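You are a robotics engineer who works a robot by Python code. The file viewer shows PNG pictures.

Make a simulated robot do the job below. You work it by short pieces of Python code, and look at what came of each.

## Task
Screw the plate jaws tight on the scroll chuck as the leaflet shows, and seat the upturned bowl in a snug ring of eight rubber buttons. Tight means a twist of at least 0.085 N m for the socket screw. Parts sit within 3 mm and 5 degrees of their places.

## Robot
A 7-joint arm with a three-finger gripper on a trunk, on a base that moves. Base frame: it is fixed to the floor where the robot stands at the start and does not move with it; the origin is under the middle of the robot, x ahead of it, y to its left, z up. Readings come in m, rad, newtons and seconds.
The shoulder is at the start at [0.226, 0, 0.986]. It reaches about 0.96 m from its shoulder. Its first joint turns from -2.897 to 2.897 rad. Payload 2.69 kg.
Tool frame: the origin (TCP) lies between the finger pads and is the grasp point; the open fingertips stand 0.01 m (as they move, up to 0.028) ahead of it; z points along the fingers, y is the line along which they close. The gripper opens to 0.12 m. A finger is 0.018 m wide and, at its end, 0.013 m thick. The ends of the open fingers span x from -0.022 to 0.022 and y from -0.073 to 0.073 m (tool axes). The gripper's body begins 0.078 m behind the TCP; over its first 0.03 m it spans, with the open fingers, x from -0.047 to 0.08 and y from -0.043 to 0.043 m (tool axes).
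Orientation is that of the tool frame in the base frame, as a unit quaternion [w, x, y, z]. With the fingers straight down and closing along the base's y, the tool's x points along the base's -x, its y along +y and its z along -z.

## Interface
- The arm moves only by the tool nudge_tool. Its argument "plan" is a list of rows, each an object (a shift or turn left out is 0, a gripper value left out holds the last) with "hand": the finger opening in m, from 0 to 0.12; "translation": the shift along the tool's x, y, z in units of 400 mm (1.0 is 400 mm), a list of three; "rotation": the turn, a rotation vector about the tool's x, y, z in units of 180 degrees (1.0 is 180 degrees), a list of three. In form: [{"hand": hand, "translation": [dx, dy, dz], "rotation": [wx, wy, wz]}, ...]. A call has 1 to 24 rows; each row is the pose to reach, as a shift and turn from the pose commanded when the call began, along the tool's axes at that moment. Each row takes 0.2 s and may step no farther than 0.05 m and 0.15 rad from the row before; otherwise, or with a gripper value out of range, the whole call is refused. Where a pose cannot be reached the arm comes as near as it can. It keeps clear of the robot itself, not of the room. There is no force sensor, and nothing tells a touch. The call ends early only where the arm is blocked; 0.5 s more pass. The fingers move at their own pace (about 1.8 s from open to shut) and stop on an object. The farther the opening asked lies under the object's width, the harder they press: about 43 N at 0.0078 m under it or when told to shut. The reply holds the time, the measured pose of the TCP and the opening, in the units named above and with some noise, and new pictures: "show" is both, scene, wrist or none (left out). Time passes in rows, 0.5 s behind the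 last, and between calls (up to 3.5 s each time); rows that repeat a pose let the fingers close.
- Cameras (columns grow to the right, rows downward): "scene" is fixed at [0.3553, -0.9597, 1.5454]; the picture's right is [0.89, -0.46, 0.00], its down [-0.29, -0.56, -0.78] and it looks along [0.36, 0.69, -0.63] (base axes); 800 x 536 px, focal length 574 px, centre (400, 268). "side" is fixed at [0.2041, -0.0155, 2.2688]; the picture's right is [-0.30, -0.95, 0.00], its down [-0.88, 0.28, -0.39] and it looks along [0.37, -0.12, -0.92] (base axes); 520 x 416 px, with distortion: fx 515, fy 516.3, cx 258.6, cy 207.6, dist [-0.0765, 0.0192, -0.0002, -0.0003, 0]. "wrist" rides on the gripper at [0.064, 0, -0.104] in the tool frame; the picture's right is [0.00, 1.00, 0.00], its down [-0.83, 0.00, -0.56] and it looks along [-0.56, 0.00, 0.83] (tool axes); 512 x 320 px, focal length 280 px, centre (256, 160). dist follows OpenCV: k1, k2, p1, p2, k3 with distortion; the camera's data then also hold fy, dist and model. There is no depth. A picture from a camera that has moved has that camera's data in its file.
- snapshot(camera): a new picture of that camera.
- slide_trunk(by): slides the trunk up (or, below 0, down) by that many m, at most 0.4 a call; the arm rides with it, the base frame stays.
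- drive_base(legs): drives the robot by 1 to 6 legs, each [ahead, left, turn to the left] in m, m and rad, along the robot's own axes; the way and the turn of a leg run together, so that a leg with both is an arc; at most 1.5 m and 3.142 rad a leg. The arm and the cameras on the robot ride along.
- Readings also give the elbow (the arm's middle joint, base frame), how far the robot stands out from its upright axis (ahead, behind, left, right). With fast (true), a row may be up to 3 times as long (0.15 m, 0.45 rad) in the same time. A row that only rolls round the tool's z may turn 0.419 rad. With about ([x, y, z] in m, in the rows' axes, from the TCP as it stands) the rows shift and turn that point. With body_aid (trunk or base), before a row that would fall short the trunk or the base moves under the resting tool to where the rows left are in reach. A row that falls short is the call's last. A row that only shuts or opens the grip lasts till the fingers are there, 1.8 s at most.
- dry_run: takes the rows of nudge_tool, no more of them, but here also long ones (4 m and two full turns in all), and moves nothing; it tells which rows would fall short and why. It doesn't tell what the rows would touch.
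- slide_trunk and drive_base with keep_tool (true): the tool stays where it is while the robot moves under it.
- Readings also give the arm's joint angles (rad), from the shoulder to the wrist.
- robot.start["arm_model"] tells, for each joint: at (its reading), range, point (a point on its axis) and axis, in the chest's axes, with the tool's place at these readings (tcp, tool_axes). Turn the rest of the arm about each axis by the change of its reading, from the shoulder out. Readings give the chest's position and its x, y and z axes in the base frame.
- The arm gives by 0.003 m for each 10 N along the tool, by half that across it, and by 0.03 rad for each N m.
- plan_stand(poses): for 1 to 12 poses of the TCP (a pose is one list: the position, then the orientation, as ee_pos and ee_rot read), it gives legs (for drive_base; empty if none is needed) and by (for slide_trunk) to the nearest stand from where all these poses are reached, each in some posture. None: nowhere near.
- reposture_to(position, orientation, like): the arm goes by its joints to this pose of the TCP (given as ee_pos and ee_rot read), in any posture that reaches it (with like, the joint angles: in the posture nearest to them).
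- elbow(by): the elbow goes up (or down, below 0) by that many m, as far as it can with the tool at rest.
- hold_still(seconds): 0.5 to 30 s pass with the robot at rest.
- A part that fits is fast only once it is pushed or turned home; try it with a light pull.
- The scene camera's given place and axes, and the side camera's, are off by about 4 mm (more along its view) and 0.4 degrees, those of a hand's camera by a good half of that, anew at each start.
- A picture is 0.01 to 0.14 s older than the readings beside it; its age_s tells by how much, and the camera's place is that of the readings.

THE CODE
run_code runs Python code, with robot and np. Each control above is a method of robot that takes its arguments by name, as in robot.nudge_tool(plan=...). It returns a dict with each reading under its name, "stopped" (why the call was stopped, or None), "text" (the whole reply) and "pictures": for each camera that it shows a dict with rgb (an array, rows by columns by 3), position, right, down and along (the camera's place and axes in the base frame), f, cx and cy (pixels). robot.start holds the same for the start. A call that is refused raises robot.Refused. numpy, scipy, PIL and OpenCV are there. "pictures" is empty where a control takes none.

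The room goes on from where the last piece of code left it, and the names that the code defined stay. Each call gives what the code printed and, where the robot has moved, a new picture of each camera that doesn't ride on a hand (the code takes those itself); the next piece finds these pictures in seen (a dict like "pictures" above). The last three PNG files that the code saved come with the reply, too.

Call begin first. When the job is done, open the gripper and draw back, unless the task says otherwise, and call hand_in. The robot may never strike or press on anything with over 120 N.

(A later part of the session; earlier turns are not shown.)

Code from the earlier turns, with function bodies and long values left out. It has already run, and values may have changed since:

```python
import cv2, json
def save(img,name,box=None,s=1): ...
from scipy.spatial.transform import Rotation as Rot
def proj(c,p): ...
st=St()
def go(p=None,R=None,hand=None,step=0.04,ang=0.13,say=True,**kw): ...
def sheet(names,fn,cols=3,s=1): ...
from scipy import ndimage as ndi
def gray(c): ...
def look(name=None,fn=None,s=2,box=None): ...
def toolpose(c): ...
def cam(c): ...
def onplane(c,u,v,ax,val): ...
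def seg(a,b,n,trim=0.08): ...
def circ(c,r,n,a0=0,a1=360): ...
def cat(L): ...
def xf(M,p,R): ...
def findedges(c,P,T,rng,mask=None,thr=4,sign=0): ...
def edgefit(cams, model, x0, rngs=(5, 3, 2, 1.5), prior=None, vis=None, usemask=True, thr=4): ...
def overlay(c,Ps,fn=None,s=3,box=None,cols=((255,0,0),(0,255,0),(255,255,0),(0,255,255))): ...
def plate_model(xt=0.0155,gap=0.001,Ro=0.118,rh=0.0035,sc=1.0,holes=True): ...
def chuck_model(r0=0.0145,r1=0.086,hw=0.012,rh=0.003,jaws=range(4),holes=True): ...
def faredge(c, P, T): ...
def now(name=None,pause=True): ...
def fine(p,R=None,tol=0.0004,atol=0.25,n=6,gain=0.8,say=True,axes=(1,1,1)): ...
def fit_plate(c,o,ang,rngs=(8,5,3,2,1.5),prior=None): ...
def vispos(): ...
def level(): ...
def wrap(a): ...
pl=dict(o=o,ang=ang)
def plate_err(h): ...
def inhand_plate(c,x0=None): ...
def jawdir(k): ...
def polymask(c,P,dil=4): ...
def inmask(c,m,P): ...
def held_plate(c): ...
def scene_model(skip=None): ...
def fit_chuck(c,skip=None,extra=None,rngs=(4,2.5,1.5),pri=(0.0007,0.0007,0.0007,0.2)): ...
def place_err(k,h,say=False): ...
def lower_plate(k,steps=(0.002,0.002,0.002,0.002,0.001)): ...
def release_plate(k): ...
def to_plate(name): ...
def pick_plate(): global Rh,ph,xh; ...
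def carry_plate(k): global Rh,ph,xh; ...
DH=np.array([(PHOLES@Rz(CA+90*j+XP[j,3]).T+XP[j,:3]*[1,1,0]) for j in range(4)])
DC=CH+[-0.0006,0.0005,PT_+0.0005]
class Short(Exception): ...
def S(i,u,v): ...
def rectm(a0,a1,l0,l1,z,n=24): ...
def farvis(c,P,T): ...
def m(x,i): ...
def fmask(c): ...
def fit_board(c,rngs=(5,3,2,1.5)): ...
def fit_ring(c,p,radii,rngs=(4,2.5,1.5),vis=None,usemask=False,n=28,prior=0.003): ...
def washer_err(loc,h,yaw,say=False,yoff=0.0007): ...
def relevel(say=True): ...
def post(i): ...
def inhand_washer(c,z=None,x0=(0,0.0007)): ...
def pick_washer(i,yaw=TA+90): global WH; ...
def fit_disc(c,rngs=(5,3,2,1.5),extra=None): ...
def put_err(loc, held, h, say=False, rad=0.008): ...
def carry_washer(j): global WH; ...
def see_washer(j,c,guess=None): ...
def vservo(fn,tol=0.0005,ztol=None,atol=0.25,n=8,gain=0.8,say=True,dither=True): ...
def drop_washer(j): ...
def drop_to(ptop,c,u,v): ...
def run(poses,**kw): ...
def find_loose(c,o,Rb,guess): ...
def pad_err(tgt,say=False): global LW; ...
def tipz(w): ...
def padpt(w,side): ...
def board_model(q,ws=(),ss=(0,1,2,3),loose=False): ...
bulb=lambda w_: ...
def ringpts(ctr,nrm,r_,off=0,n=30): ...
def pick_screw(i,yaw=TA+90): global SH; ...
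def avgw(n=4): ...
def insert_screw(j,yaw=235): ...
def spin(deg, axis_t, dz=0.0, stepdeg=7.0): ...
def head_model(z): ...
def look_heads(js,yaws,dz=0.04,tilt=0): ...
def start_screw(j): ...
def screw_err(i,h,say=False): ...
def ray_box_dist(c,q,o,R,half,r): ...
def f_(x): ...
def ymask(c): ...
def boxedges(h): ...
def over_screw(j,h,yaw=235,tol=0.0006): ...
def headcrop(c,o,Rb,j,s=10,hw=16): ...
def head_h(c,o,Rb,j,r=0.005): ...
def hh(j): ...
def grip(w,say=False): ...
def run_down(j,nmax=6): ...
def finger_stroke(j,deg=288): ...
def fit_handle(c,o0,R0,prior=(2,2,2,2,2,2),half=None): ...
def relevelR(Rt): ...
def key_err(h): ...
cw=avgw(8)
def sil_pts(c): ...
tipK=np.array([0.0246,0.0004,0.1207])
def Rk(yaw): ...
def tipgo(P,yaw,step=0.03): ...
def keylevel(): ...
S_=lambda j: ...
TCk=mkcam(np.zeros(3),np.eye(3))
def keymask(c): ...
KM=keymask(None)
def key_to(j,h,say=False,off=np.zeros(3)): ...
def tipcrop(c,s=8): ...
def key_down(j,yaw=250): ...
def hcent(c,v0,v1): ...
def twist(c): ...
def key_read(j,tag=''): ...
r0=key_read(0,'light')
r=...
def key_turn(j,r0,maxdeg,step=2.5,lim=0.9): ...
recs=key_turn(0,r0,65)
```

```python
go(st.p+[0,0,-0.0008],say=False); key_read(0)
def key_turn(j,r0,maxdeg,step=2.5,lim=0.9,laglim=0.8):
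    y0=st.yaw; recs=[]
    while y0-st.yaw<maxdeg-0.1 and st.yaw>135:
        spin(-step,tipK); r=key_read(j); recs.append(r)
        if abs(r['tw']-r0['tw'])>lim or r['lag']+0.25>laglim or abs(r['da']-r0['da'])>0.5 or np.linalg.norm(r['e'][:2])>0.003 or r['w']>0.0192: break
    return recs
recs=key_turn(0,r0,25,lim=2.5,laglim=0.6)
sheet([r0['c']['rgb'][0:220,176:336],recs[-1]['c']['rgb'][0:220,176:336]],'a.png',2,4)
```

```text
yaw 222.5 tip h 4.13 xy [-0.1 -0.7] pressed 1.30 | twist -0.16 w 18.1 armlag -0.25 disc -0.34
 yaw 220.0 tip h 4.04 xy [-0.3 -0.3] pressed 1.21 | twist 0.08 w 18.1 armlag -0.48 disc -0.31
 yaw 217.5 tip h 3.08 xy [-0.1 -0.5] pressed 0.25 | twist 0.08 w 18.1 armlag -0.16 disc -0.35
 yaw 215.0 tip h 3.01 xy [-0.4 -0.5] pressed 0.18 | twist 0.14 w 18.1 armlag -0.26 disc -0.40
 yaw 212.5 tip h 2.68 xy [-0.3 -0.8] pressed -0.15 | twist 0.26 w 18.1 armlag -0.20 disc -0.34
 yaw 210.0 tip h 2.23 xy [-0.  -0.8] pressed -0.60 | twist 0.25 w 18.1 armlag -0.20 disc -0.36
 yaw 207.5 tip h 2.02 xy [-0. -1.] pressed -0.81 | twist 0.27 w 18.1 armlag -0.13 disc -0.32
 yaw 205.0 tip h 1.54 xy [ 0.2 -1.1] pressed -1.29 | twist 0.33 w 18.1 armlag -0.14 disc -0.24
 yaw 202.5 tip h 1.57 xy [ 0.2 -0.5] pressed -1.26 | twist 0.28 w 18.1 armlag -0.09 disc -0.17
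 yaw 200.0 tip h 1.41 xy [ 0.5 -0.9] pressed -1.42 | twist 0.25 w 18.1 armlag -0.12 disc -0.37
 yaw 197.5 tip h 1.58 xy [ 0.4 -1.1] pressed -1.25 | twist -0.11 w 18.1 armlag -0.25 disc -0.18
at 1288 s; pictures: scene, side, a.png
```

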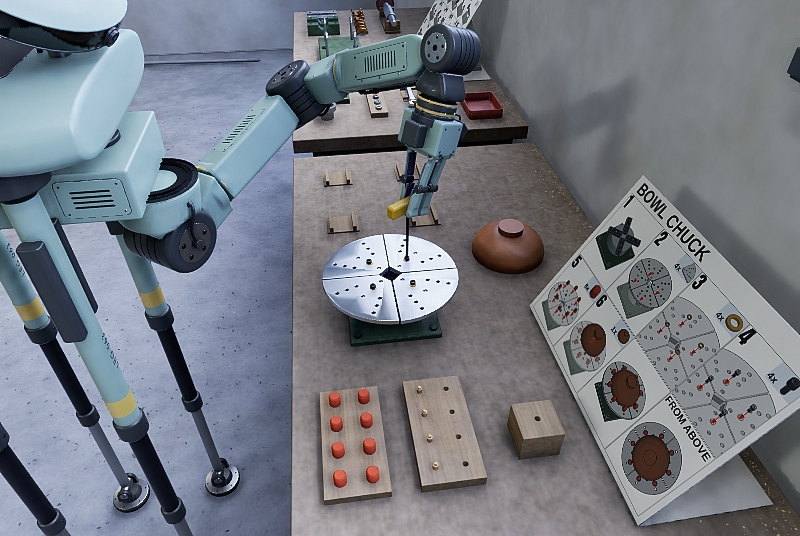

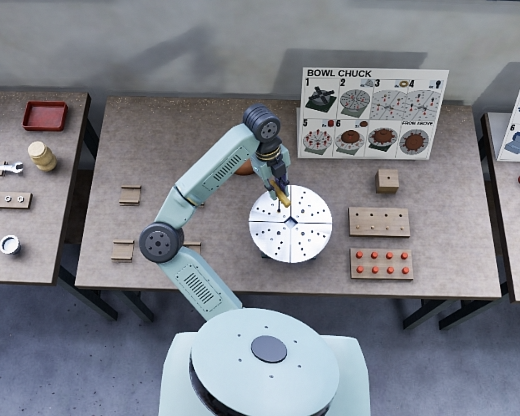

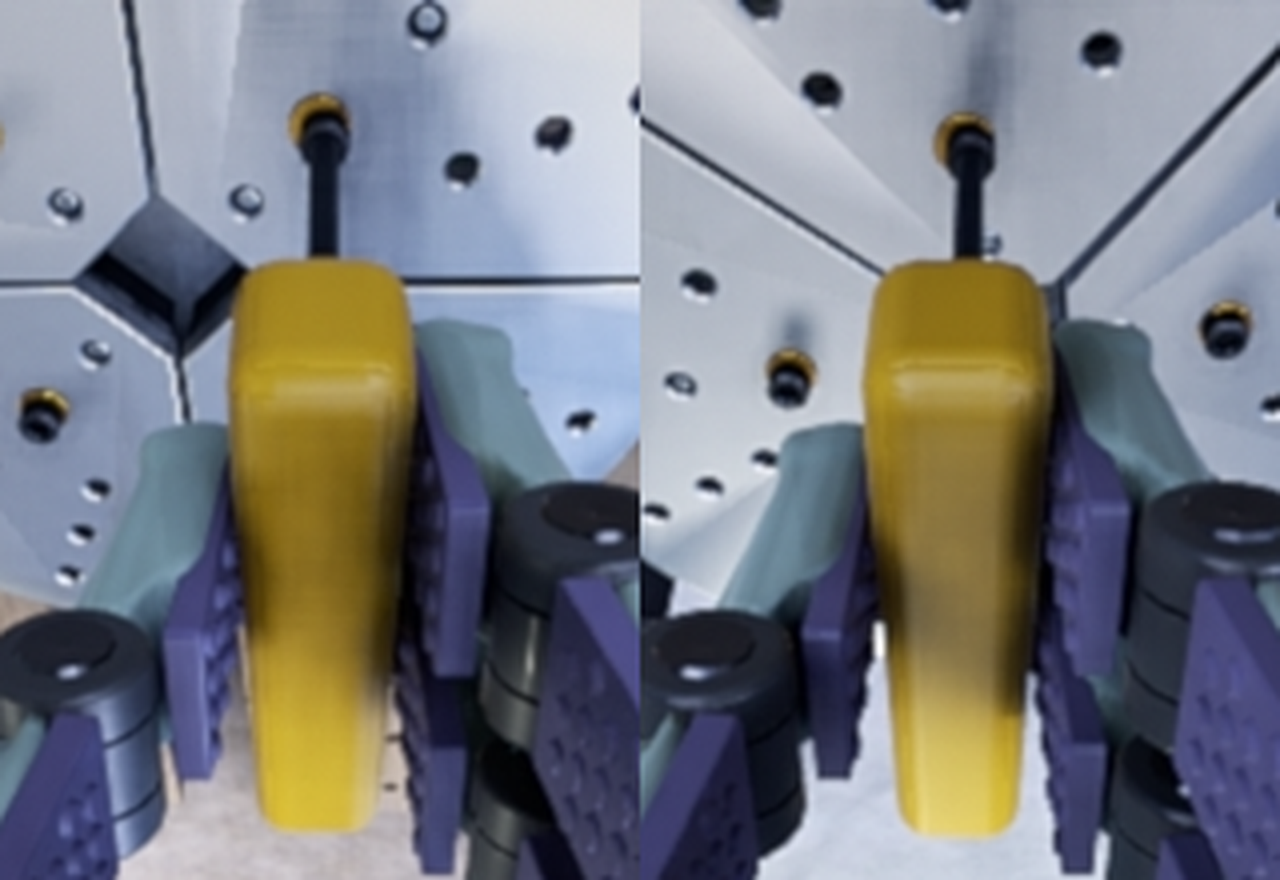

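```python
def edge_u(c,v0,v1):
    # handle edges by colour (hue), insensitive to highlights
    im=c['rgb'][v0:v1,220:296].astype(float).mean(0); y=(im[:,0]+im[:,1])/2-im[:,2]; thr=18; k=np.where(y>thr)[0]; i0,i1=k[0],k[-1]
    yl=y[i0+3]; yr=y[i1-3]; bl=y[i0-3]; br=y[i1+3]
    a=i0+3.5-np.clip((y[i0-3:i0+4]-bl)/(yl-bl),0,1).sum(); b=i1-3.5+np.clip((y[i1-3:i1+4]-br)/(yr-br),0,1).sum()
    return 220.5+a,220.5+b
def twist(c):
    n_=np.mean(edge_u(c,72,79)); f_=np.mean(edge_u(c,198,204))
    return np.degrees(((n_-256)/2.33-(f_-256)/1.72)/76), n_, f_
print(np.round(twist(r0['c']),2),[np.round(twist(r['c'])[0],2) for r in recs]); r0['tw']=twist(r0['c'])[0]
recs=key_turn(0,r0,15,lim=2.0,laglim=0.6)
sheet([r0['c']['rgb'][0:220,176:336],recs[-1]['c']['rgb'][0:220,176:336]],'a.png',2,4)
```

```text
[  0.29 256.26 255.52] [np.float64(0.31), np.float64(0.31), np.float64(0.36), np.float64(0.46), np.float64(0.46), np.float64(0.45), np.float64(0.45), np.float64(0.45), np.float64(0.45), np.float64(0.08)]
 yaw 195.0 tip h 1.51 xy [ 0.  -0.6] pressed -1.32 | twist -0.67 w 18.3 armlag -0.07 disc -0.39
 yaw 192.5 tip h 1.52 xy [ 0.4 -0.5] pressed -1.31 | twist -0.83 w 18.3 armlag -0.14 disc -0.20
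 yaw 190.0 tip h 1.82 xy [ 0.4 -0.7] pressed -1.00 | twist -0.86 w 18.3 armlag 0.02 disc -0.19
 yaw 187.5 tip h 1.67 xy [ 0.6 -1. ] pressed -1.16 | twist -0.87 w 18.3 armlag -0.19 disc -0.16
 yaw 185.0 tip h 1.77 xy [ 0.2 -0.5] pressed -1.06 | twist -1.08 w 18.8 armlag -0.06 disc -0.19
 yaw 182.5 tip h 1.75 xy [ 0.4 -0.6] pressed -1.08 | twist 1.60 w 18.8 armlag 0.03 disc -0.22
at 1295 s; pictures: scene, side, a.png
```

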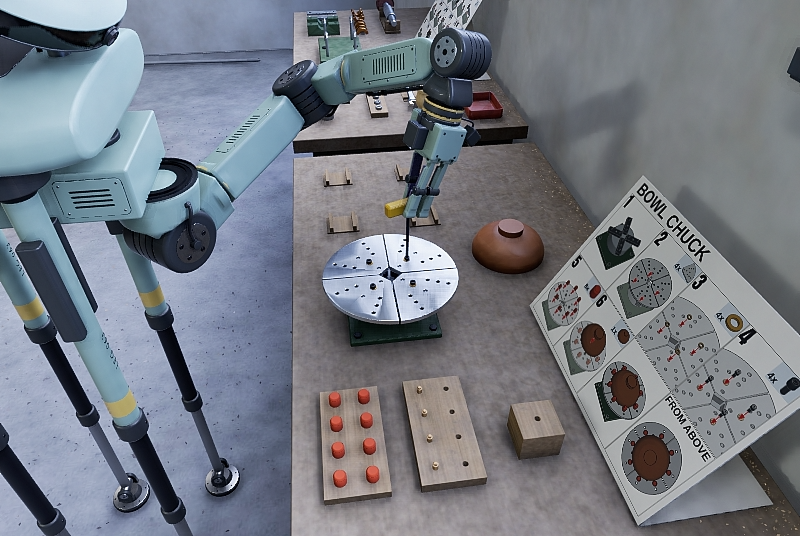

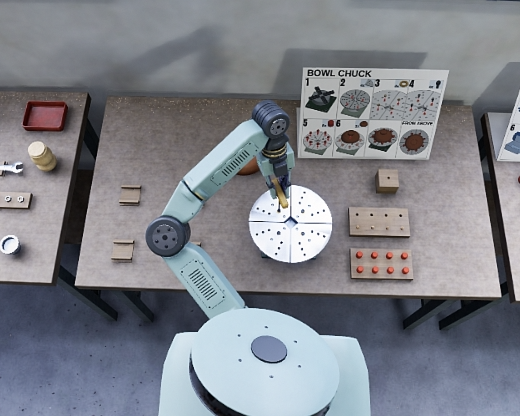

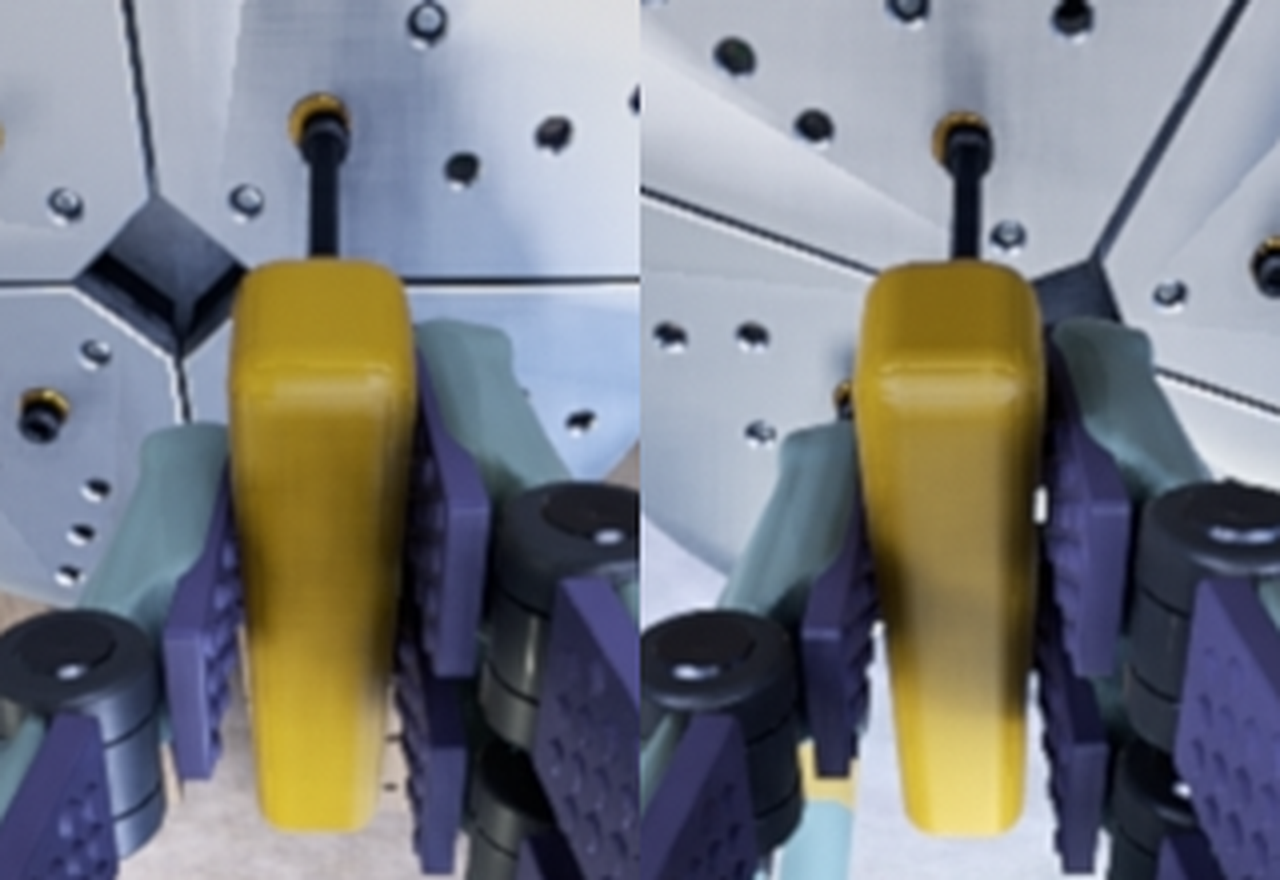

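```python
def edge_u(c,v0,v1):
    im=c['rgb'][v0:v1,220:296].astype(float).mean(0); y=(im[:,0]+im[:,1])/2-im[:,2]; thr=18
    i0=i1=36
    while y[i0-1]>thr and i0>4: i0-=1
    while y[i1+1]>thr and i1<70: i1+=1
    yl=y[i0+3]; yr=y[i1-3]; bl=y[i0-3]; br=y[i1+3]
    a=i0+3.5-np.clip((y[i0-3:i0+4]-bl)/(yl-bl),0,1).sum(); b=i1-3.5+np.clip((y[i1-3:i1+4]-br)/(yr-br),0,1).sum()
    return 220.5+a,220.5+b
print([np.round(twist(r['c']),2) for r in recs])
def key_turn(j,r0,maxdeg,step=2.5,lim=0.9,laglim=0.8,wlim=0.0192):
    y0=st.yaw; recs=[]
    while y0-st.yaw<maxdeg-0.1 and st.yaw>135:
        spin(-step,tipK); r=key_read(j); recs.append(r)
        if abs(r['tw']-r0['tw'])>lim or r['lag']+0.25>laglim or abs(r['da']-r0['da'])>0.5 or np.linalg.norm(r['e'][:2])>0.003 or r['w']>wlim: break
    return recs
recs=key_turn(0,r0,15,lim=3.5,laglim=0.9,wlim=0.0196)
sheet([r0['c']['rgb'][0:220,176:336],recs[-1]['c']['rgb'][0:220,176:336]],'a.png',2,4)
```

```text
[array([ -0.67, 254.54, 256.46]), array([ -0.83, 254.26, 256.62]), array([ -0.86, 254.2 , 256.64]), array([ -0.87, 254.21, 256.66]), array([ -1.08, 253.92, 256.94]), array([ -1.15, 253.78, 256.98])]
 yaw 180.0 tip h 1.54 xy [ 0.8 -1.4] pressed -1.29 | twist -1.23 w 18.8 armlag -0.05 disc -0.28
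 yaw 177.5 tip h 1.49 xy [ 0.6 -1. ] pressed -1.34 | twist -1.18 w 18.8 armlag -0.25 disc -0.34
 yaw 175.0 tip h 1.73 xy [ 0.9 -1.5] pressed -1.10 | twist -1.14 w 18.8 armlag 0.13 disc -0.33
 yaw 172.5 tip h 1.70 xy [ 0.9 -1.8] pressed -1.13 | twist -1.04 w 18.8 armlag -0.07 disc -0.26
 yaw 170.0 tip h 1.76 xy [ 0.7 -1.4] pressed -1.07 | twist -1.56 w 18.8 armlag -0.42 disc -0.40
 yaw 167.5 tip h 1.70 xy [ 0.7 -1.4] pressed -1.13 | twist -1.34 w 18.8 armlag 0.07 disc -0.30
at 1301 s; pictures: scene, side, a.png
```

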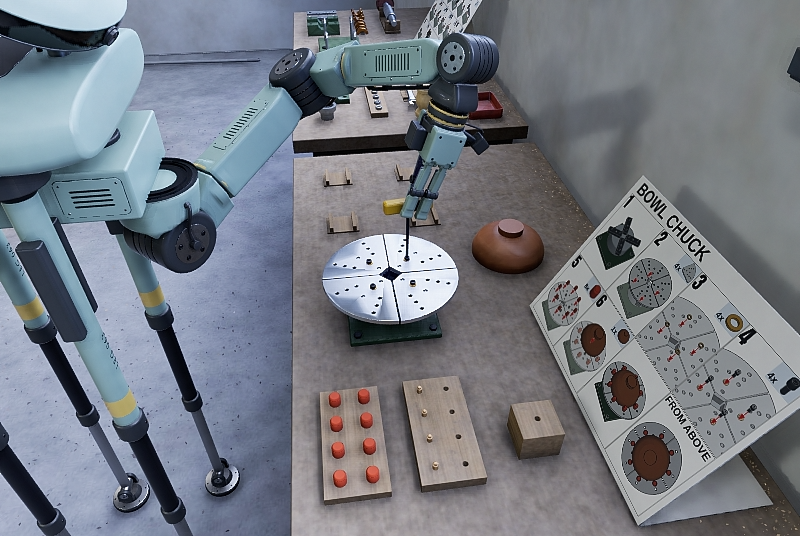

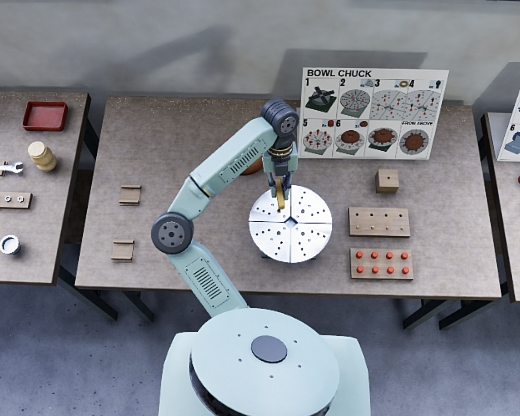

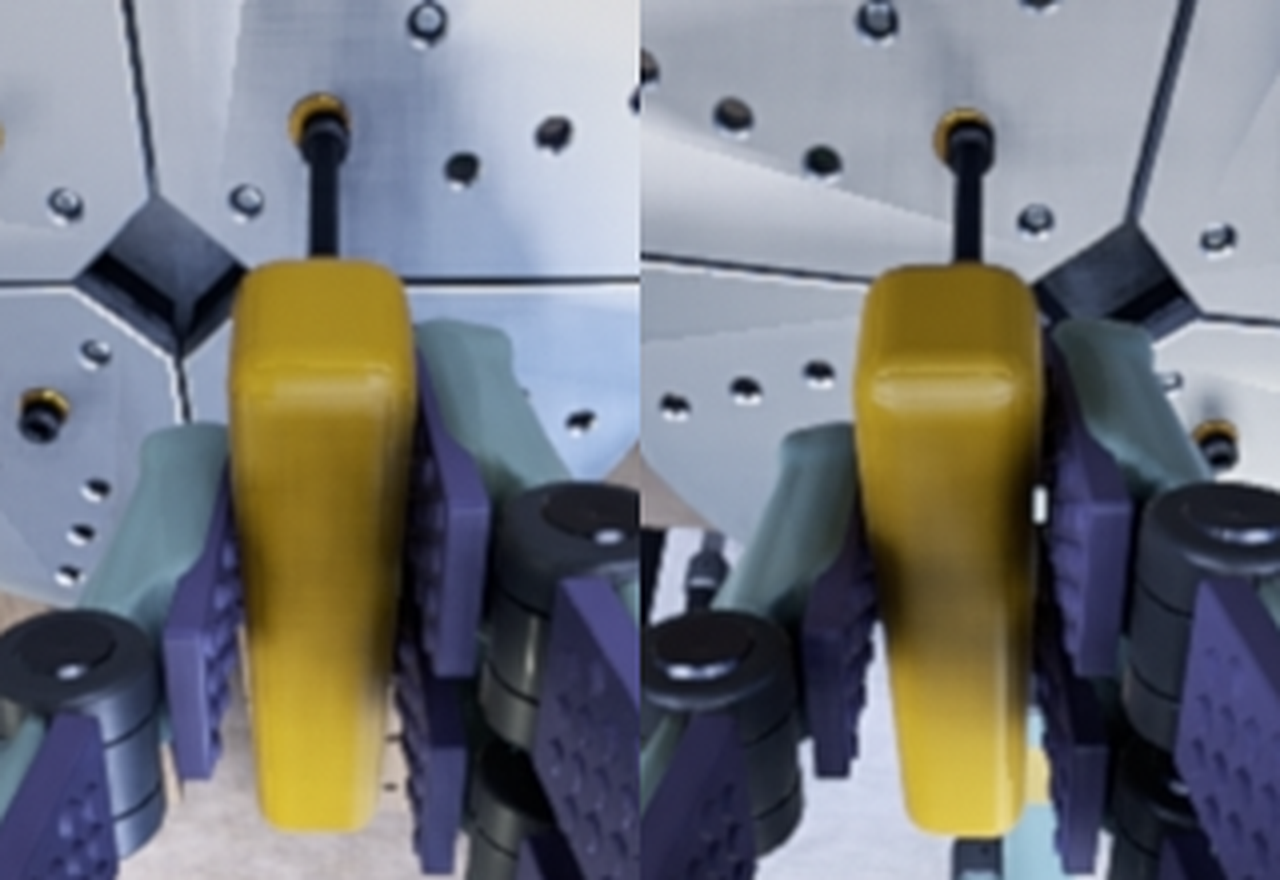

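```python
def lagnow(n=6):
    v=[];q=[]
    for i in range(n):
        r=robot.snapshot(camera='wrist'); pm,Rm=toolpose(look()); v.append(np.degrees(Rot.from_matrix(Rm@st.R.T).as_rotvec()[2])); q.append(r['joint angles'] if 'joint angles' in r else st.r['joint angles'])
    return np.mean(v),np.std(v),np.mean(q,0)
grip(0.006); key_read(0,'firm')
A=[]
for i in range(4):
    spin(-2.5,tipK); r=key_read(0,'load'); A.append((st.yaw,r['lag'],st.r['joint angles']))
    if r['lag']>0.9: break
n_=len(A)
spin(2.5*n_+2.5,tipK,stepdeg=2.5); key_read(0,'back'); spin(-2.5,tipK); key_read(0,'free')
B=[]
for i in range(n_):
    spin(-2.5,tipK); r=key_read(0,'free'); B.append((st.yaw,r['lag'],st.r['joint angles']))
for a_,b_ in zip(A,B): print(a_[0],round(a_[1]-b_[1],2),np.round(np.degrees(np.array(a_[2])-b_[2]),2))
```

```text
firm yaw 167.5 tip h 1.82 xy [ 0.7 -0.8] pressed -1.01 | twist -0.65 w 18.4 armlag 0.01 disc -0.27
load yaw 165.0 tip h 1.83 xy [ 0.7 -0.8] pressed -1.00 | twist -0.75 w 18.4 armlag -0.26 disc -0.39
load yaw 162.5 tip h 1.86 xy [ 0.7 -1. ] pressed -0.97 | twist -0.56 w 18.4 armlag -0.35 disc -0.41
load yaw 160.0 tip h 1.97 xy [ 0.6 -0.9] pressed -0.85 | twist -0.57 w 18.4 armlag 0.10 disc -0.29
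load yaw 157.5 tip h 1.92 xy [ 0.6 -0.9] pressed -0.90 | twist -0.56 w 18.4 armlag 0.02 disc -0.33
back yaw 170.0 tip h 1.60 xy [ 0.8 -0.9] pressed -1.23 | twist 0.10 w 17.9 armlag -0.59 disc -0.33
free yaw 167.5 tip h 1.64 xy [ 0.8 -0.9] pressed -1.18 | twist -0.04 w 17.9 armlag -0.64 disc -0.39
free yaw 165.0 tip h 1.74 xy [ 0.7 -0.8] pressed -1.09 | twist -0.16 w 17.9 armlag -0.38 disc -0.33
free yaw 162.5 tip h 1.73 xy [ 0.7 -0.9] pressed -1.10 | twist 0.02 w 17.9 armlag -0.10 disc -0.37
free yaw 160.0 tip h 1.74 xy [ 0.7 -1. ] pressed -1.08 | twist -0.02 w 17.9 armlag -0.21 disc -0.39
free yaw 157.5 tip h 1.76 xy [ 0.6 -1. ] pressed -1.07 | twist -0.01 w 17.9 armlag 0.11 disc -0.44
165.0 0.12 [ 0.69 -2.98 -2.69  0.    2.01  2.01 -2.29]
162.5 -0.25 [ 0.74 -2.18 -1.66 -0.29  1.43  1.83 -1.2 ]
160.0 0.31 [ 0.29 -0.97 -0.8  -0.11  0.69  0.8  -0.97]
157.5 -0.09 [ 0.17 -0.11  0.06 -0.17  0.    0.11  0.17]
at 1313 s; pictures: scene, side
```

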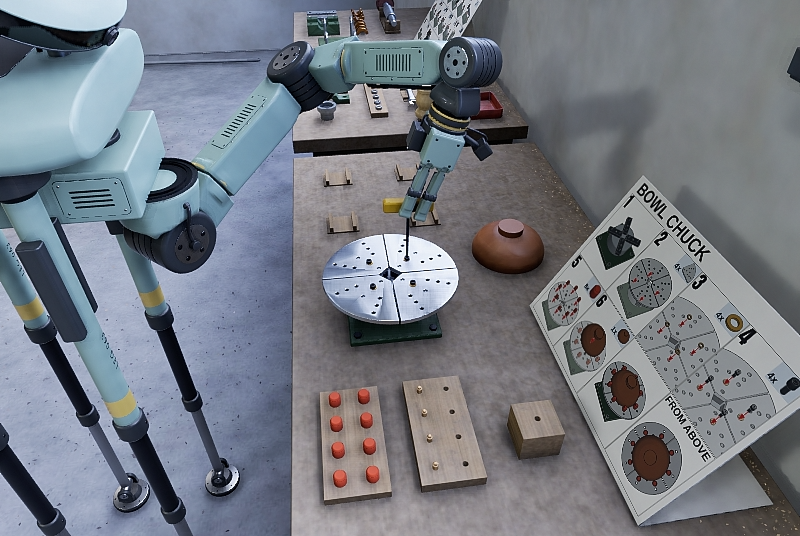

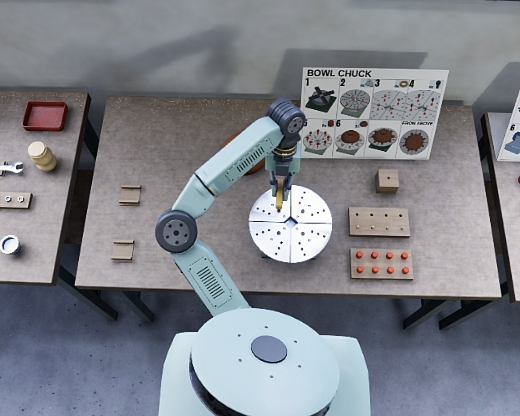

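```python
grip(0.0160); r1=key_read(0,'light')
RR=[]
for i in range(7):
    spin(-2.5,tipK); r=key_read(0); RR.append(r)
    if r['w']>0.0198 or r['lag']>0.8: break
print(st.r['joint angles'])
sheet([r1['c']['rgb'][0:220,176:336],RR[1]['c']['rgb'][0:220,176:336],RR[-1]['c']['rgb'][0:220,176:336]],'a.png',3,3)
```

```text
light yaw 157.5 tip h 2.06 xy [ 0.7 -0.6] pressed -0.77 | twist -0.43 w 17.9 armlag -0.04 disc -0.35
 yaw 155.0 tip h 1.93 xy [ 0.7 -1. ] pressed -0.90 | twist -1.68 w 18.7 armlag -0.11 disc -0.42
 yaw 152.5 tip h 1.95 xy [ 0.7 -0.8] pressed -0.87 | twist -1.51 w 18.8 armlag 0.30 disc -0.36
 yaw 150.0 tip h 2.07 xy [ 0.7 -0.6] pressed -0.76 | twist -1.91 w 19.0 armlag 0.18 disc -0.40
 yaw 147.5 tip h 2.24 xy [ 0.8 -1. ] pressed -0.59 | twist 1.03 w 19.0 armlag 0.04 disc -0.48
 yaw 145.0 tip h 2.23 xy [ 0.7 -1.3] pressed -0.60 | twist -1.53 w 19.0 armlag 0.07 disc -0.45
 yaw 142.5 tip h 2.43 xy [ 0.5 -0.9] pressed -0.39 | twist -2.29 w 19.0 armlag 0.21 disc -0.46
 yaw 140.0 tip h 2.39 xy [ 0.5 -0.5] pressed -0.44 | twist -2.15 w 19.0 armlag 0.13 disc -0.48
[-0.803, 2.115, 1.36, 1.59, 0.829, 2.011, -0.586]
at 1320 s; pictures: scene, side, a.png
```

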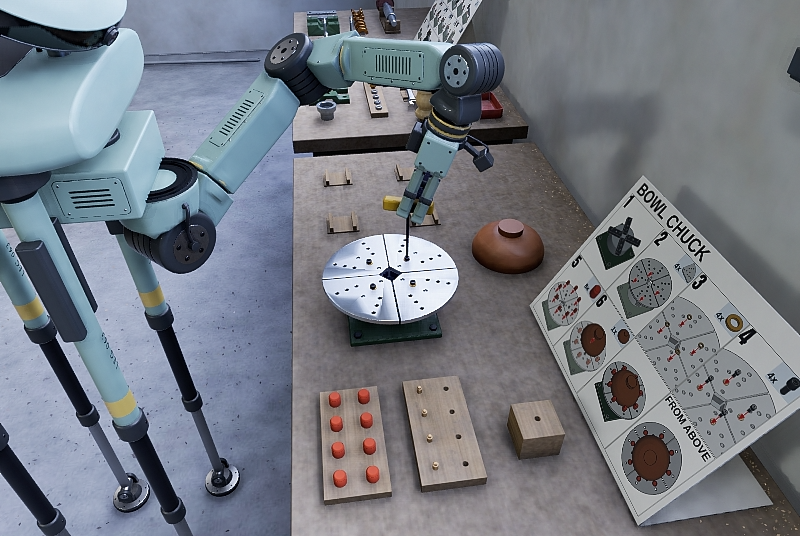

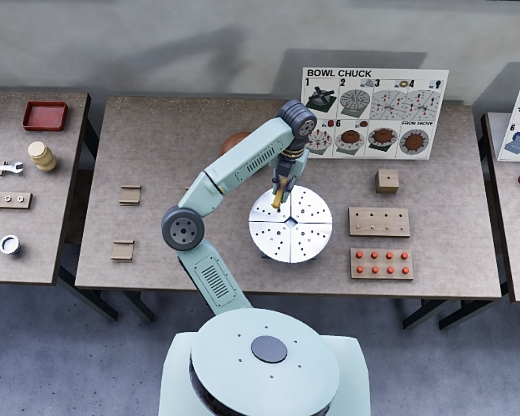

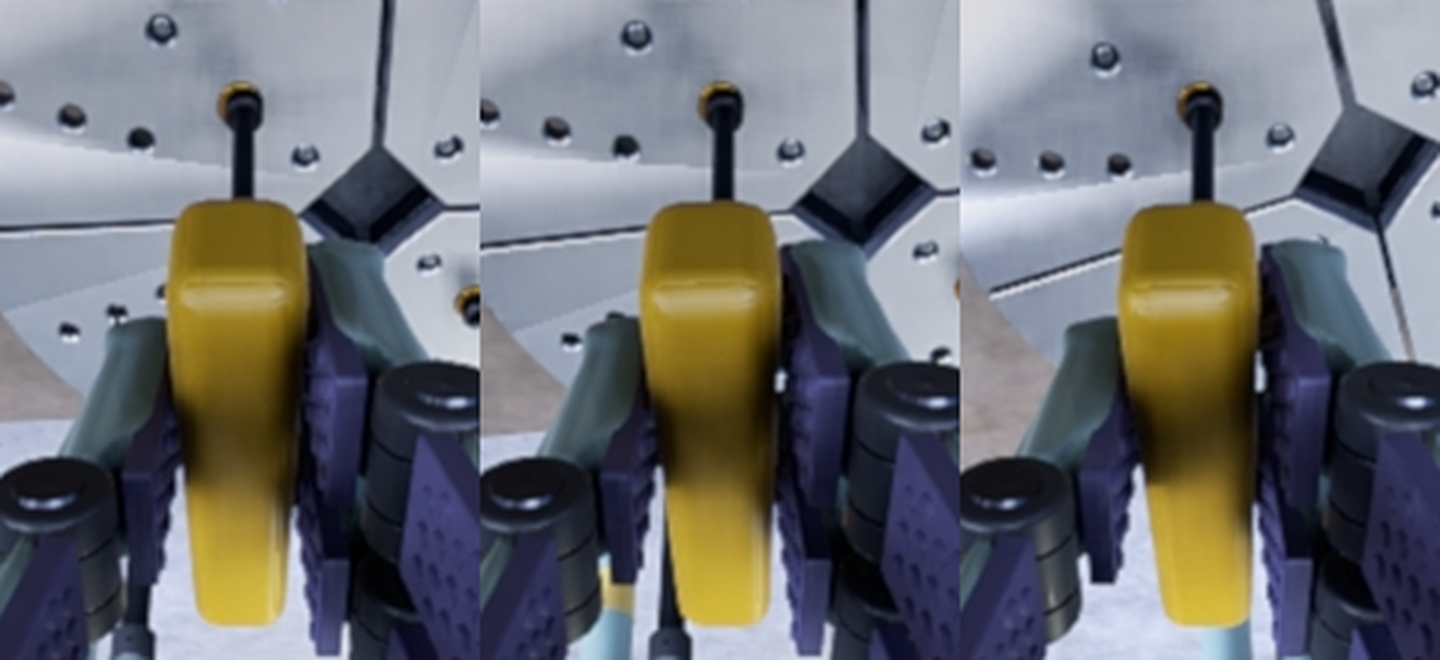

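```python
def tip_px(c):
    g_=gray(c); us=[]
    for v in range(44,58):
        row=g_[v,247:268]; bg=np.median(np.r_[row[:3],row[-3:]]); w_=np.clip((bg-row)/(bg-row.min()),0,1); w_[w_<0.25]=0; us.append((w_*(np.arange(247,268)+0.5)).sum()/w_.sum())
    u=np.median(us); vs=np.arange(26,44,0.1); pr=ndi.map_coordinates(g_,[vs-0.5,0*vs+u-0.5],order=1)
    lo=pr[-30:].mean(); k=len(pr)-1; hi=np.max(pr); 
    while pr[k]<(lo+hi)/2 and k>0: k-=1
    return u,vs[k]
print('first calibration',tip_px(cw),proj(TCk,tipK))
def key_out(j):
    global tipK,KM
    spin(8,tipK,stepdeg=3); grip(0.006); rs=[key_read(j,'unloaded') for i in range(2)]; e=np.mean([r['e'] for r in rs],0); Rm=rs[-1]['c']['R']
    tipK=tipK+Rm.T@np.array([e[0],e[1],0]); P0=st.p.copy()
    for dz in (0.003,0.006,0.009): go(P0+[0,0,dz],step=0.001,say=False); key_read(j,'lift')
    go(P0+[0,0,0.028],step=0.005,say=False); c=avgw(4); u,v=tip_px(c); print('tip px',u,v,'model',proj(TCk,tipK),tipK); return c
c=key_out(0); save(c['rgb'],'a.png',(226,0,286,80),10)
```

```text
first calibration (np.float64(256.960466037224), np.float64(33.50000000000011)) [257.1351  36.5123]
unloaded yaw 148.0 tip h 2.25 xy [-0.2 -0.6] pressed -0.58 | twist 3.18 w 18.0 armlag 0.04 disc -0.49
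unloaded yaw 148.0 tip h 2.25 xy [-0.2 -0.6] pressed -0.57 | twist 3.16 w 18.0 armlag 0.04 disc -0.50
lift yaw 148.0 tip h 2.20 xy [ 0. -0.] pressed -3.62 | twist 3.01 w 18.0 armlag -0.04 disc -0.43
lift yaw 148.0 tip h 2.36 xy [-0.   0.1] pressed -6.47 | twist 2.96 w 18.0 armlag -0.05 disc -0.40
lift yaw 148.0 tip h 2.37 xy [0.  0.1] pressed -9.46 | twist 3.00 w 18.0 armlag -0.08 disc -0.42
NOTE ['out of reach, approached as far as the arm can: row 3 (row 3: joint 2, 6 at its end (1 is at the shoulder); short by 0.004 m and 0.0 rad)']
STOPPED None
t 1328.2 p [ 0.745  -0.2495  1.0374] yaw 147.85 err mm [ -2.6   3.2 -24.1] deg [-0.43  0.02 -0.15] w 0.018 q [-0.84, 2.14, 1.361, 1.588, 0.785, 1.977, -0.689]
Traceback (most recent call last):
  File "code117", line 15, in key_out
    go(P0+[0,0,0.028],step=0.005,say=False); c=avgw(4); u,v=tip_px(c); print('tip px',u,v,'model',proj(TCk,tipK),tipK); return c
    ~~^^^^^^^^^^^^^^^^^^^^^^^^^^^^^^^^^^^^^
  File "code5", line 42, in go
    ok=run(interp(st.p,st.R,p,R,step,ang,hand),**kw)
  File "code58", line 7, in run
    return _run(poses,**kw)
  File "code43", line 16, in run
    print('STOPPED',r['stopped']); status(); sync(); raise Short()
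                                                     ^^^^^^^^^^^^^
Short
at 1328 s; pictures: scene, side
```

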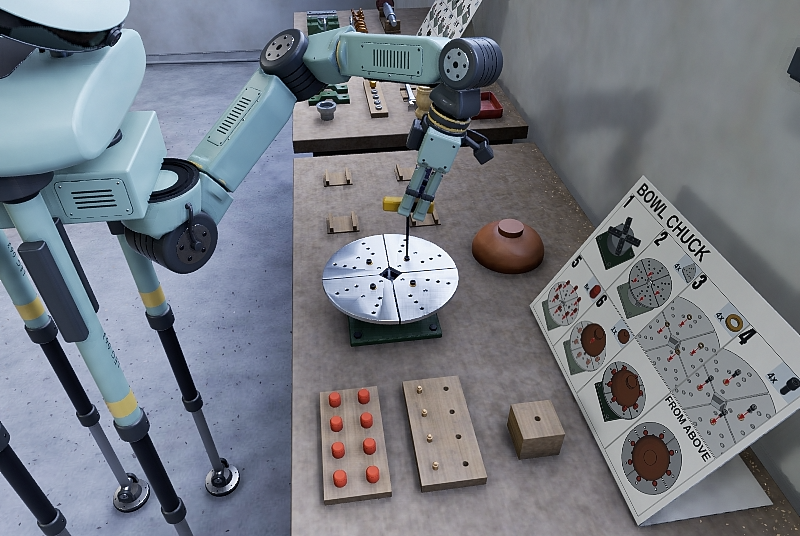

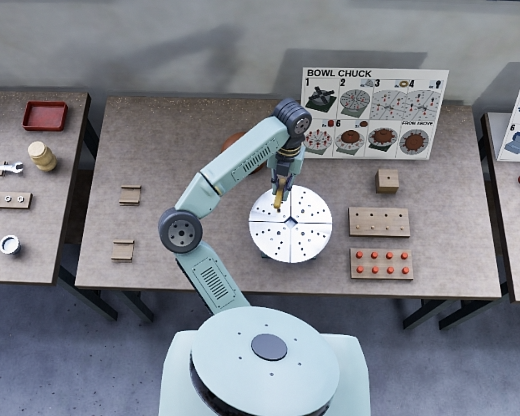

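```python
print(st.r['text']); print(st.p)
for j_,J in enumerate(robot.start['arm_model']['joints'] if 'joints' in robot.start['arm_model'] else []): print(j_,J['range'])
r=key_read(0,'now'); save(r['c']['rgb'],'a.png',(156,0,356,220),4)
sims=[robot.snapshot(camera='scene')['pictures']['scene'] for i in range(4)]; save(np.mean([s['rgb'] for s in sims],0).astype(np.uint8),'b.png',(360,160,460,290),7)
```

```text
t: 1328.2
ee_pos: [0.745, -0.2495, 1.0374]
ee_rot: [-0.04, 0.949, -0.274, -0.151]
gripper_width: 0.018
joint angles: [-0.84, 2.14, 1.361, 1.588, 0.785, 1.977, -0.689]
elbow: [0.6481, 0.0299, 1.1864]
out of reach, approached as far as the arm can: row 3 (row 3: joint 2, 6 at its end (1 is at the shoulder); short by 0.004 m and 0.0 rad)
joints allow a turn about the tool's z of: [3.665, -2.269]
trunk travel left (down, up): [-0.563, 0.051]
robot x, y, heading: [0.1536, -0.0125, -0.337]
stands out: [0.766, 0.306, 0.306, 0.306]
chest position: [0.2758, -0.0534, 0.9867]
chest axes: [[0.9455, -0.3256, -0.0031], [0.3256, 0.9455, 0.0003], [0.0029, -0.0013, 1.0]]
[ 0.745  -0.2495  1.0374]
now yaw 148.0 tip h 5.64 xy [-0.1  0.6] pressed -1.07 | twist 3.22 w 18.0 armlag -0.02 disc -0.43
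at 1329 s; pictures: scene, side, a.png, b.png
```

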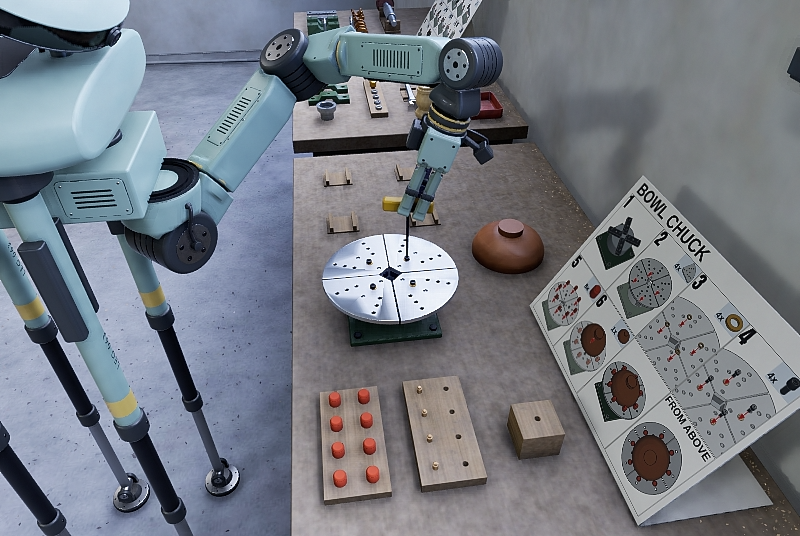

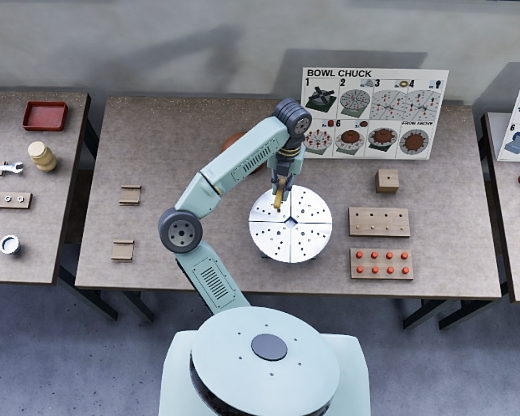

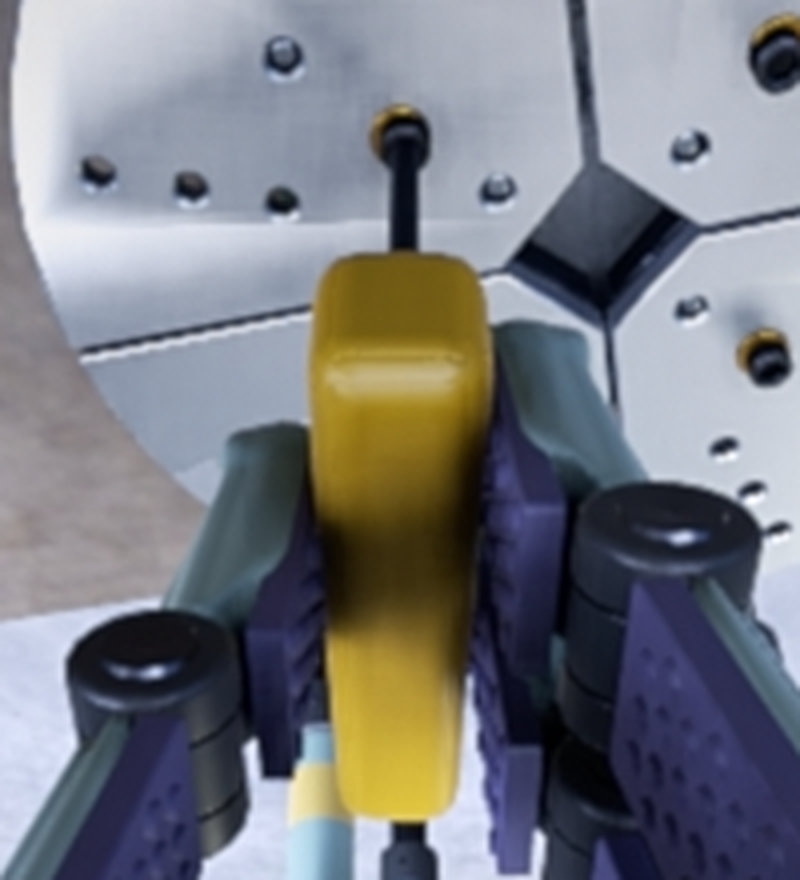

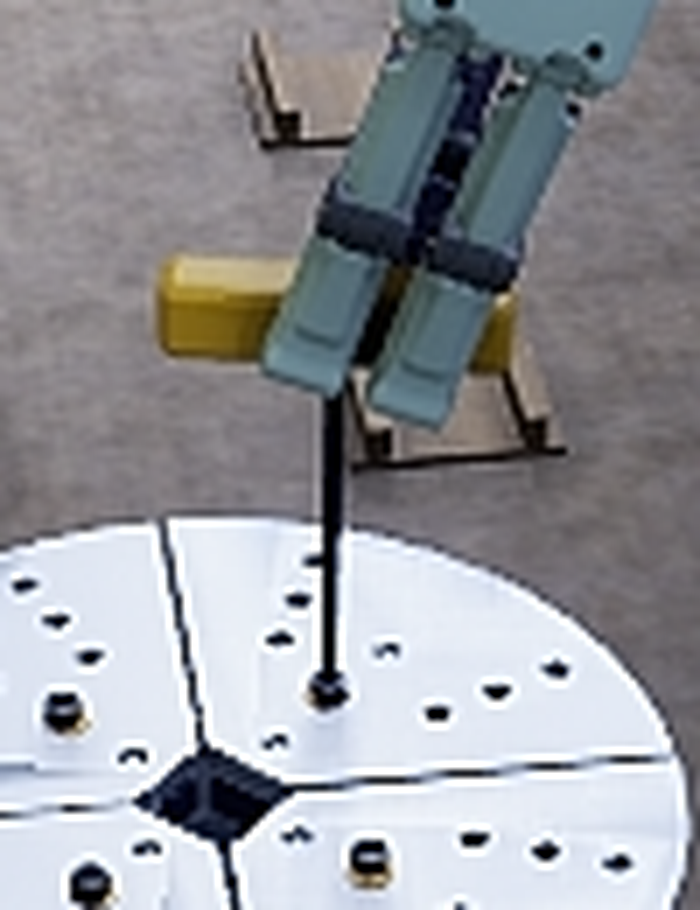

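```python
def rel(d,R=None):
    # shift the commanded pose, keep my book-keeping at the measured one
    row={'translation':list(map(float,st.R.T@np.array(d)/0.4))}
    st.r=robot.nudge_tool(plan=[row]); ex=[l for l in st.r['text'].split('\n') if 'short' in l or 'block' in l]
    print('ee',st.r['ee_pos'],'chest',st.r['chest position'],'z axis',st.r['chest axes'][2],'q',st.r['joint angles'],ex)
for i in range(4):
    rel([0,0,-0.004])
    if st.r['chest axes'][2][0]<0.0006: break
r=key_read(0,'now')
```

```text
ee [0.7448, -0.2496, 1.0376] chest [0.2754, -0.0533, 0.9871] z axis [0.0022, -0.001, 1.0] q [-0.836, 2.138, 1.363, 1.588, 0.787, 1.979, -0.689] []
ee [0.7449, -0.2497, 1.0376] chest [0.2748, -0.0537, 0.9862] z axis [0.0014, -0.0006, 1.0] q [-0.833, 2.136, 1.367, 1.585, 0.789, 1.979, -0.689] []
ee [0.7452, -0.25, 1.0375] chest [0.2752, -0.0534, 0.9857] z axis [0.0008, -0.0003, 1.0] q [-0.824, 2.119, 1.356, 1.581, 0.801, 1.995, -0.702] []
ee [0.7447, -0.2499, 1.0376] chest [0.2747, -0.0532, 0.9857] z axis [0.0, 0.0, 1.0] q [-0.826, 2.119, 1.356, 1.585, 0.803, 1.991, -0.702] []
now yaw 148.0 tip h 5.59 xy [-0.1  0.6] pressed -1.13 | twist 3.13 w 18.0 armlag -0.01 disc -0.40
at 1331 s; pictures: scene, side
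```

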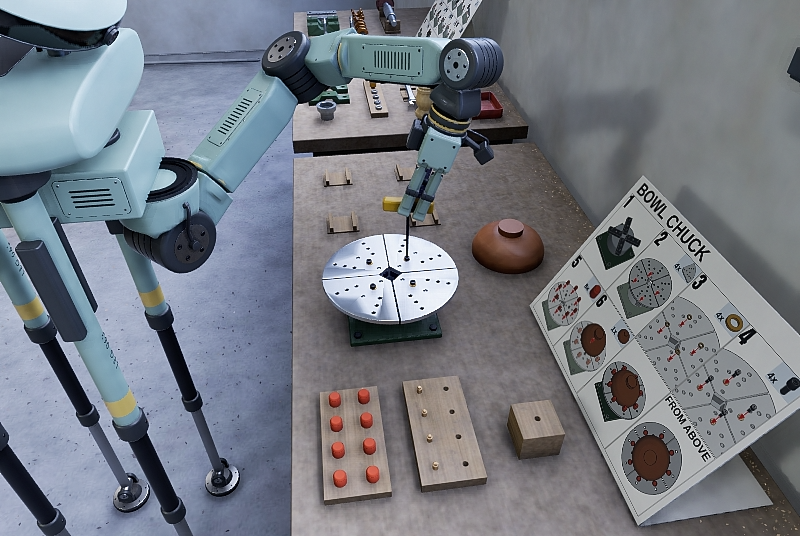

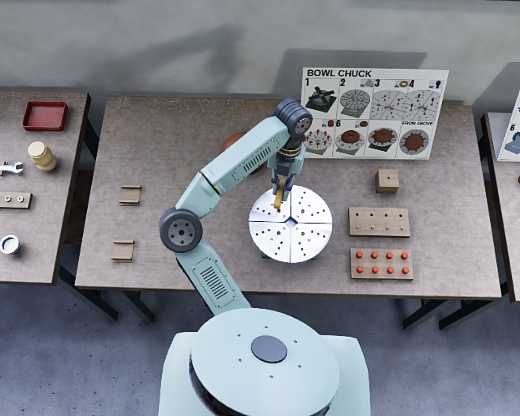

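```python
def key_read(j,tag=''):
    c=avgw(2); o,R=fit_disc(c,extra=KM); e=o+R@DH[j,1]-(c['p']+c['R']@tipK); un=np.mean(edge_u(c,74,81))
    lagy=np.degrees(Rot.from_matrix(c['R']@st.R.T).as_rotvec()[2]); da=np.degrees(np.arctan2(R[1,0],R[0,0]))
    col=c['rgb'][50:90,250:262].astype(float).mean(1); y=(col[:,0]+col[:,1])/2-col[:,2]; k=np.argmax(y>40); vn=50+k+0.5-(y[k]-40)/(y[k]-y[k-1])
    rec=dict(yaw=st.yaw,e=e,h=-e[2],press=(st.z0-st.p[2])-e[2],un=un,vn=vn,w=c['w'],lag=lagy,da=da,c=c,lean=st.r['chest axes'][2][0])
    print('%s yaw %.1f tip h %.2f xy %s pressed %.2f lean %.4f | handle u %.2f v %.1f w %.1f armlag %.2f disc %.2f'%(tag,st.yaw,-e[2]*1e3,np.round(e[:2]*1e3,1),rec['press']*1e3,rec['lean'],un,vn,c['w']*1e3,lagy,da)); return rec
r=key_read(0); st.z0=st.p[2]+r['e'][2]
go(st.p+[0,0,0.002],say=False); key_read(0,'pull')
for d_ in (2.5,2.5,2.5,2.5,-2.5,-2.5):
    spin(d_,tipK); r=key_read(0)
    if r['h']>0.007: break
```

```text
yaw 148.0 tip h 5.60 xy [-0.1  0.6] pressed -1.11 lean 0.0000 | handle u 255.90 v 64.0 w 18.0 armlag -0.00 disc -0.40
pull yaw 148.0 tip h 5.57 xy [-0.   0.6] pressed -2.03 lean 0.0003 | handle u 255.88 v 63.9 w 18.0 armlag -0.00 disc -0.40
 yaw 150.5 tip h 5.49 xy [-0.   0.4] pressed -2.11 lean 0.0003 | handle u 255.95 v 64.0 w 18.0 armlag 0.07 disc -0.38
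 yaw 153.0 tip h 5.90 xy [-0.   0.5] pressed -1.70 lean 0.0004 | handle u 255.96 v 63.9 w 18.0 armlag -0.37 disc -0.31
 yaw 155.5 tip h 6.50 xy [0.  0.4] pressed -1.10 lean 0.0002 | handle u 256.01 v 63.9 w 18.0 armlag -0.45 disc -0.38
 yaw 158.0 tip h 6.96 xy [0.  0.2] pressed -0.64 lean 0.0002 | handle u 256.07 v 63.9 w 18.0 armlag -0.38 disc -0.41
 yaw 155.5 tip h 7.00 xy [0.1 0.3] pressed -0.61 lean 0.0002 | handle u 256.07 v 63.9 w 18.0 armlag 0.04 disc -0.23
 yaw 153.0 tip h 7.05 xy [0.1 0.4] pressed -0.55 lean 0.0001 | handle u 256.08 v 63.9 w 18.0 armlag -0.13 disc -0.48
at 1338 s; pictures: scene, side
```

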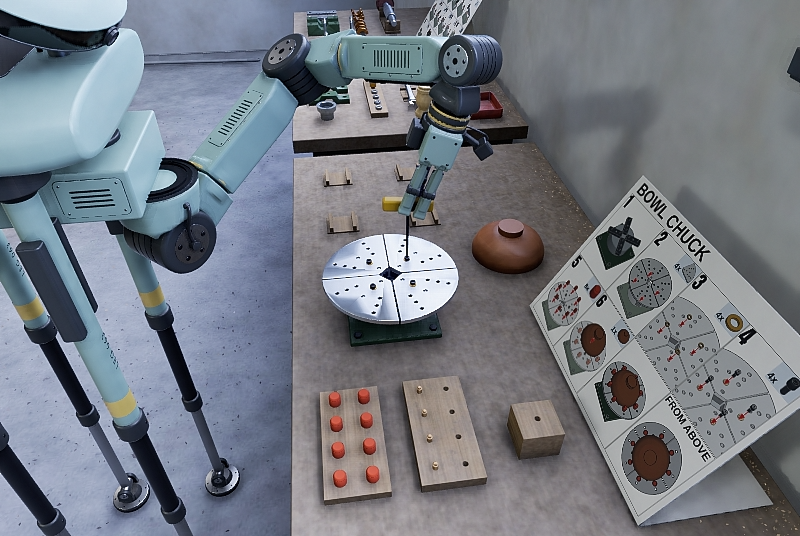

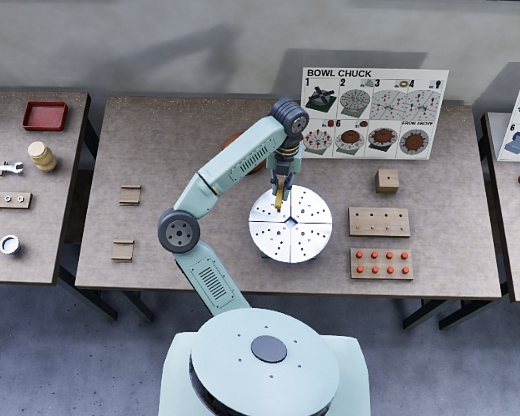

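```python
def key_lift(j,total=0.009,nmax=24):
    r=key_read(j,'start'); h0=r['h']; sgn=1; yc=st.yaw
    for i in range(nmax):
        if r['h']-h0>total: return True
        if r['press']>-0.0016: go(st.p+[0,0,0.0015],say=False); tag='up'
        else:
            if st.yaw-yc>4: sgn=-1
            if st.yaw-yc<-1: sgn=1
            spin(2.5*sgn,tipK); tag='rock'
        r=key_read(j,tag)
    return False
print(key_lift(0,0.007))
```

```text
start yaw 153.0 tip h 7.04 xy [0.1 0.4] pressed -0.56 lean 0.0001 | handle u 256.08 v 63.9 w 18.0 armlag -0.12 disc -0.48
up yaw 153.0 tip h 7.11 xy [0.  0.4] pressed -1.99 lean 0.0003 | handle u 256.09 v 63.9 w 18.0 armlag -0.07 disc -0.41
rock yaw 155.5 tip h 8.47 xy [ 0.8 -0.8] pressed -0.64 lean 0.0000 | handle u 256.07 v 63.9 w 18.0 armlag -0.48 disc -0.39
up yaw 155.5 tip h 10.06 xy [ 1.5 -1.1] pressed -0.54 lean 0.0000 | handle u 256.11 v 63.9 w 18.0 armlag -0.38 disc -0.33
up yaw 155.5 tip h 11.87 xy [ 1.4 -1.1] pressed -0.23 lean 0.0000 | handle u 256.21 v 64.0 w 18.0 armlag -0.40 disc -0.31
up yaw 155.5 tip h 13.01 xy [ 1.7 -0.7] pressed -0.59 lean 0.0000 | handle u 256.23 v 63.9 w 18.0 armlag -0.43 disc -0.37
up yaw 155.5 tip h 14.29 xy [ 1.5 -0.8] pressed -0.81 lean 0.0000 | handle u 256.22 v 63.9 w 18.0 armlag -0.41 disc -0.36
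True
at 1345 s; pictures: scene, side
```

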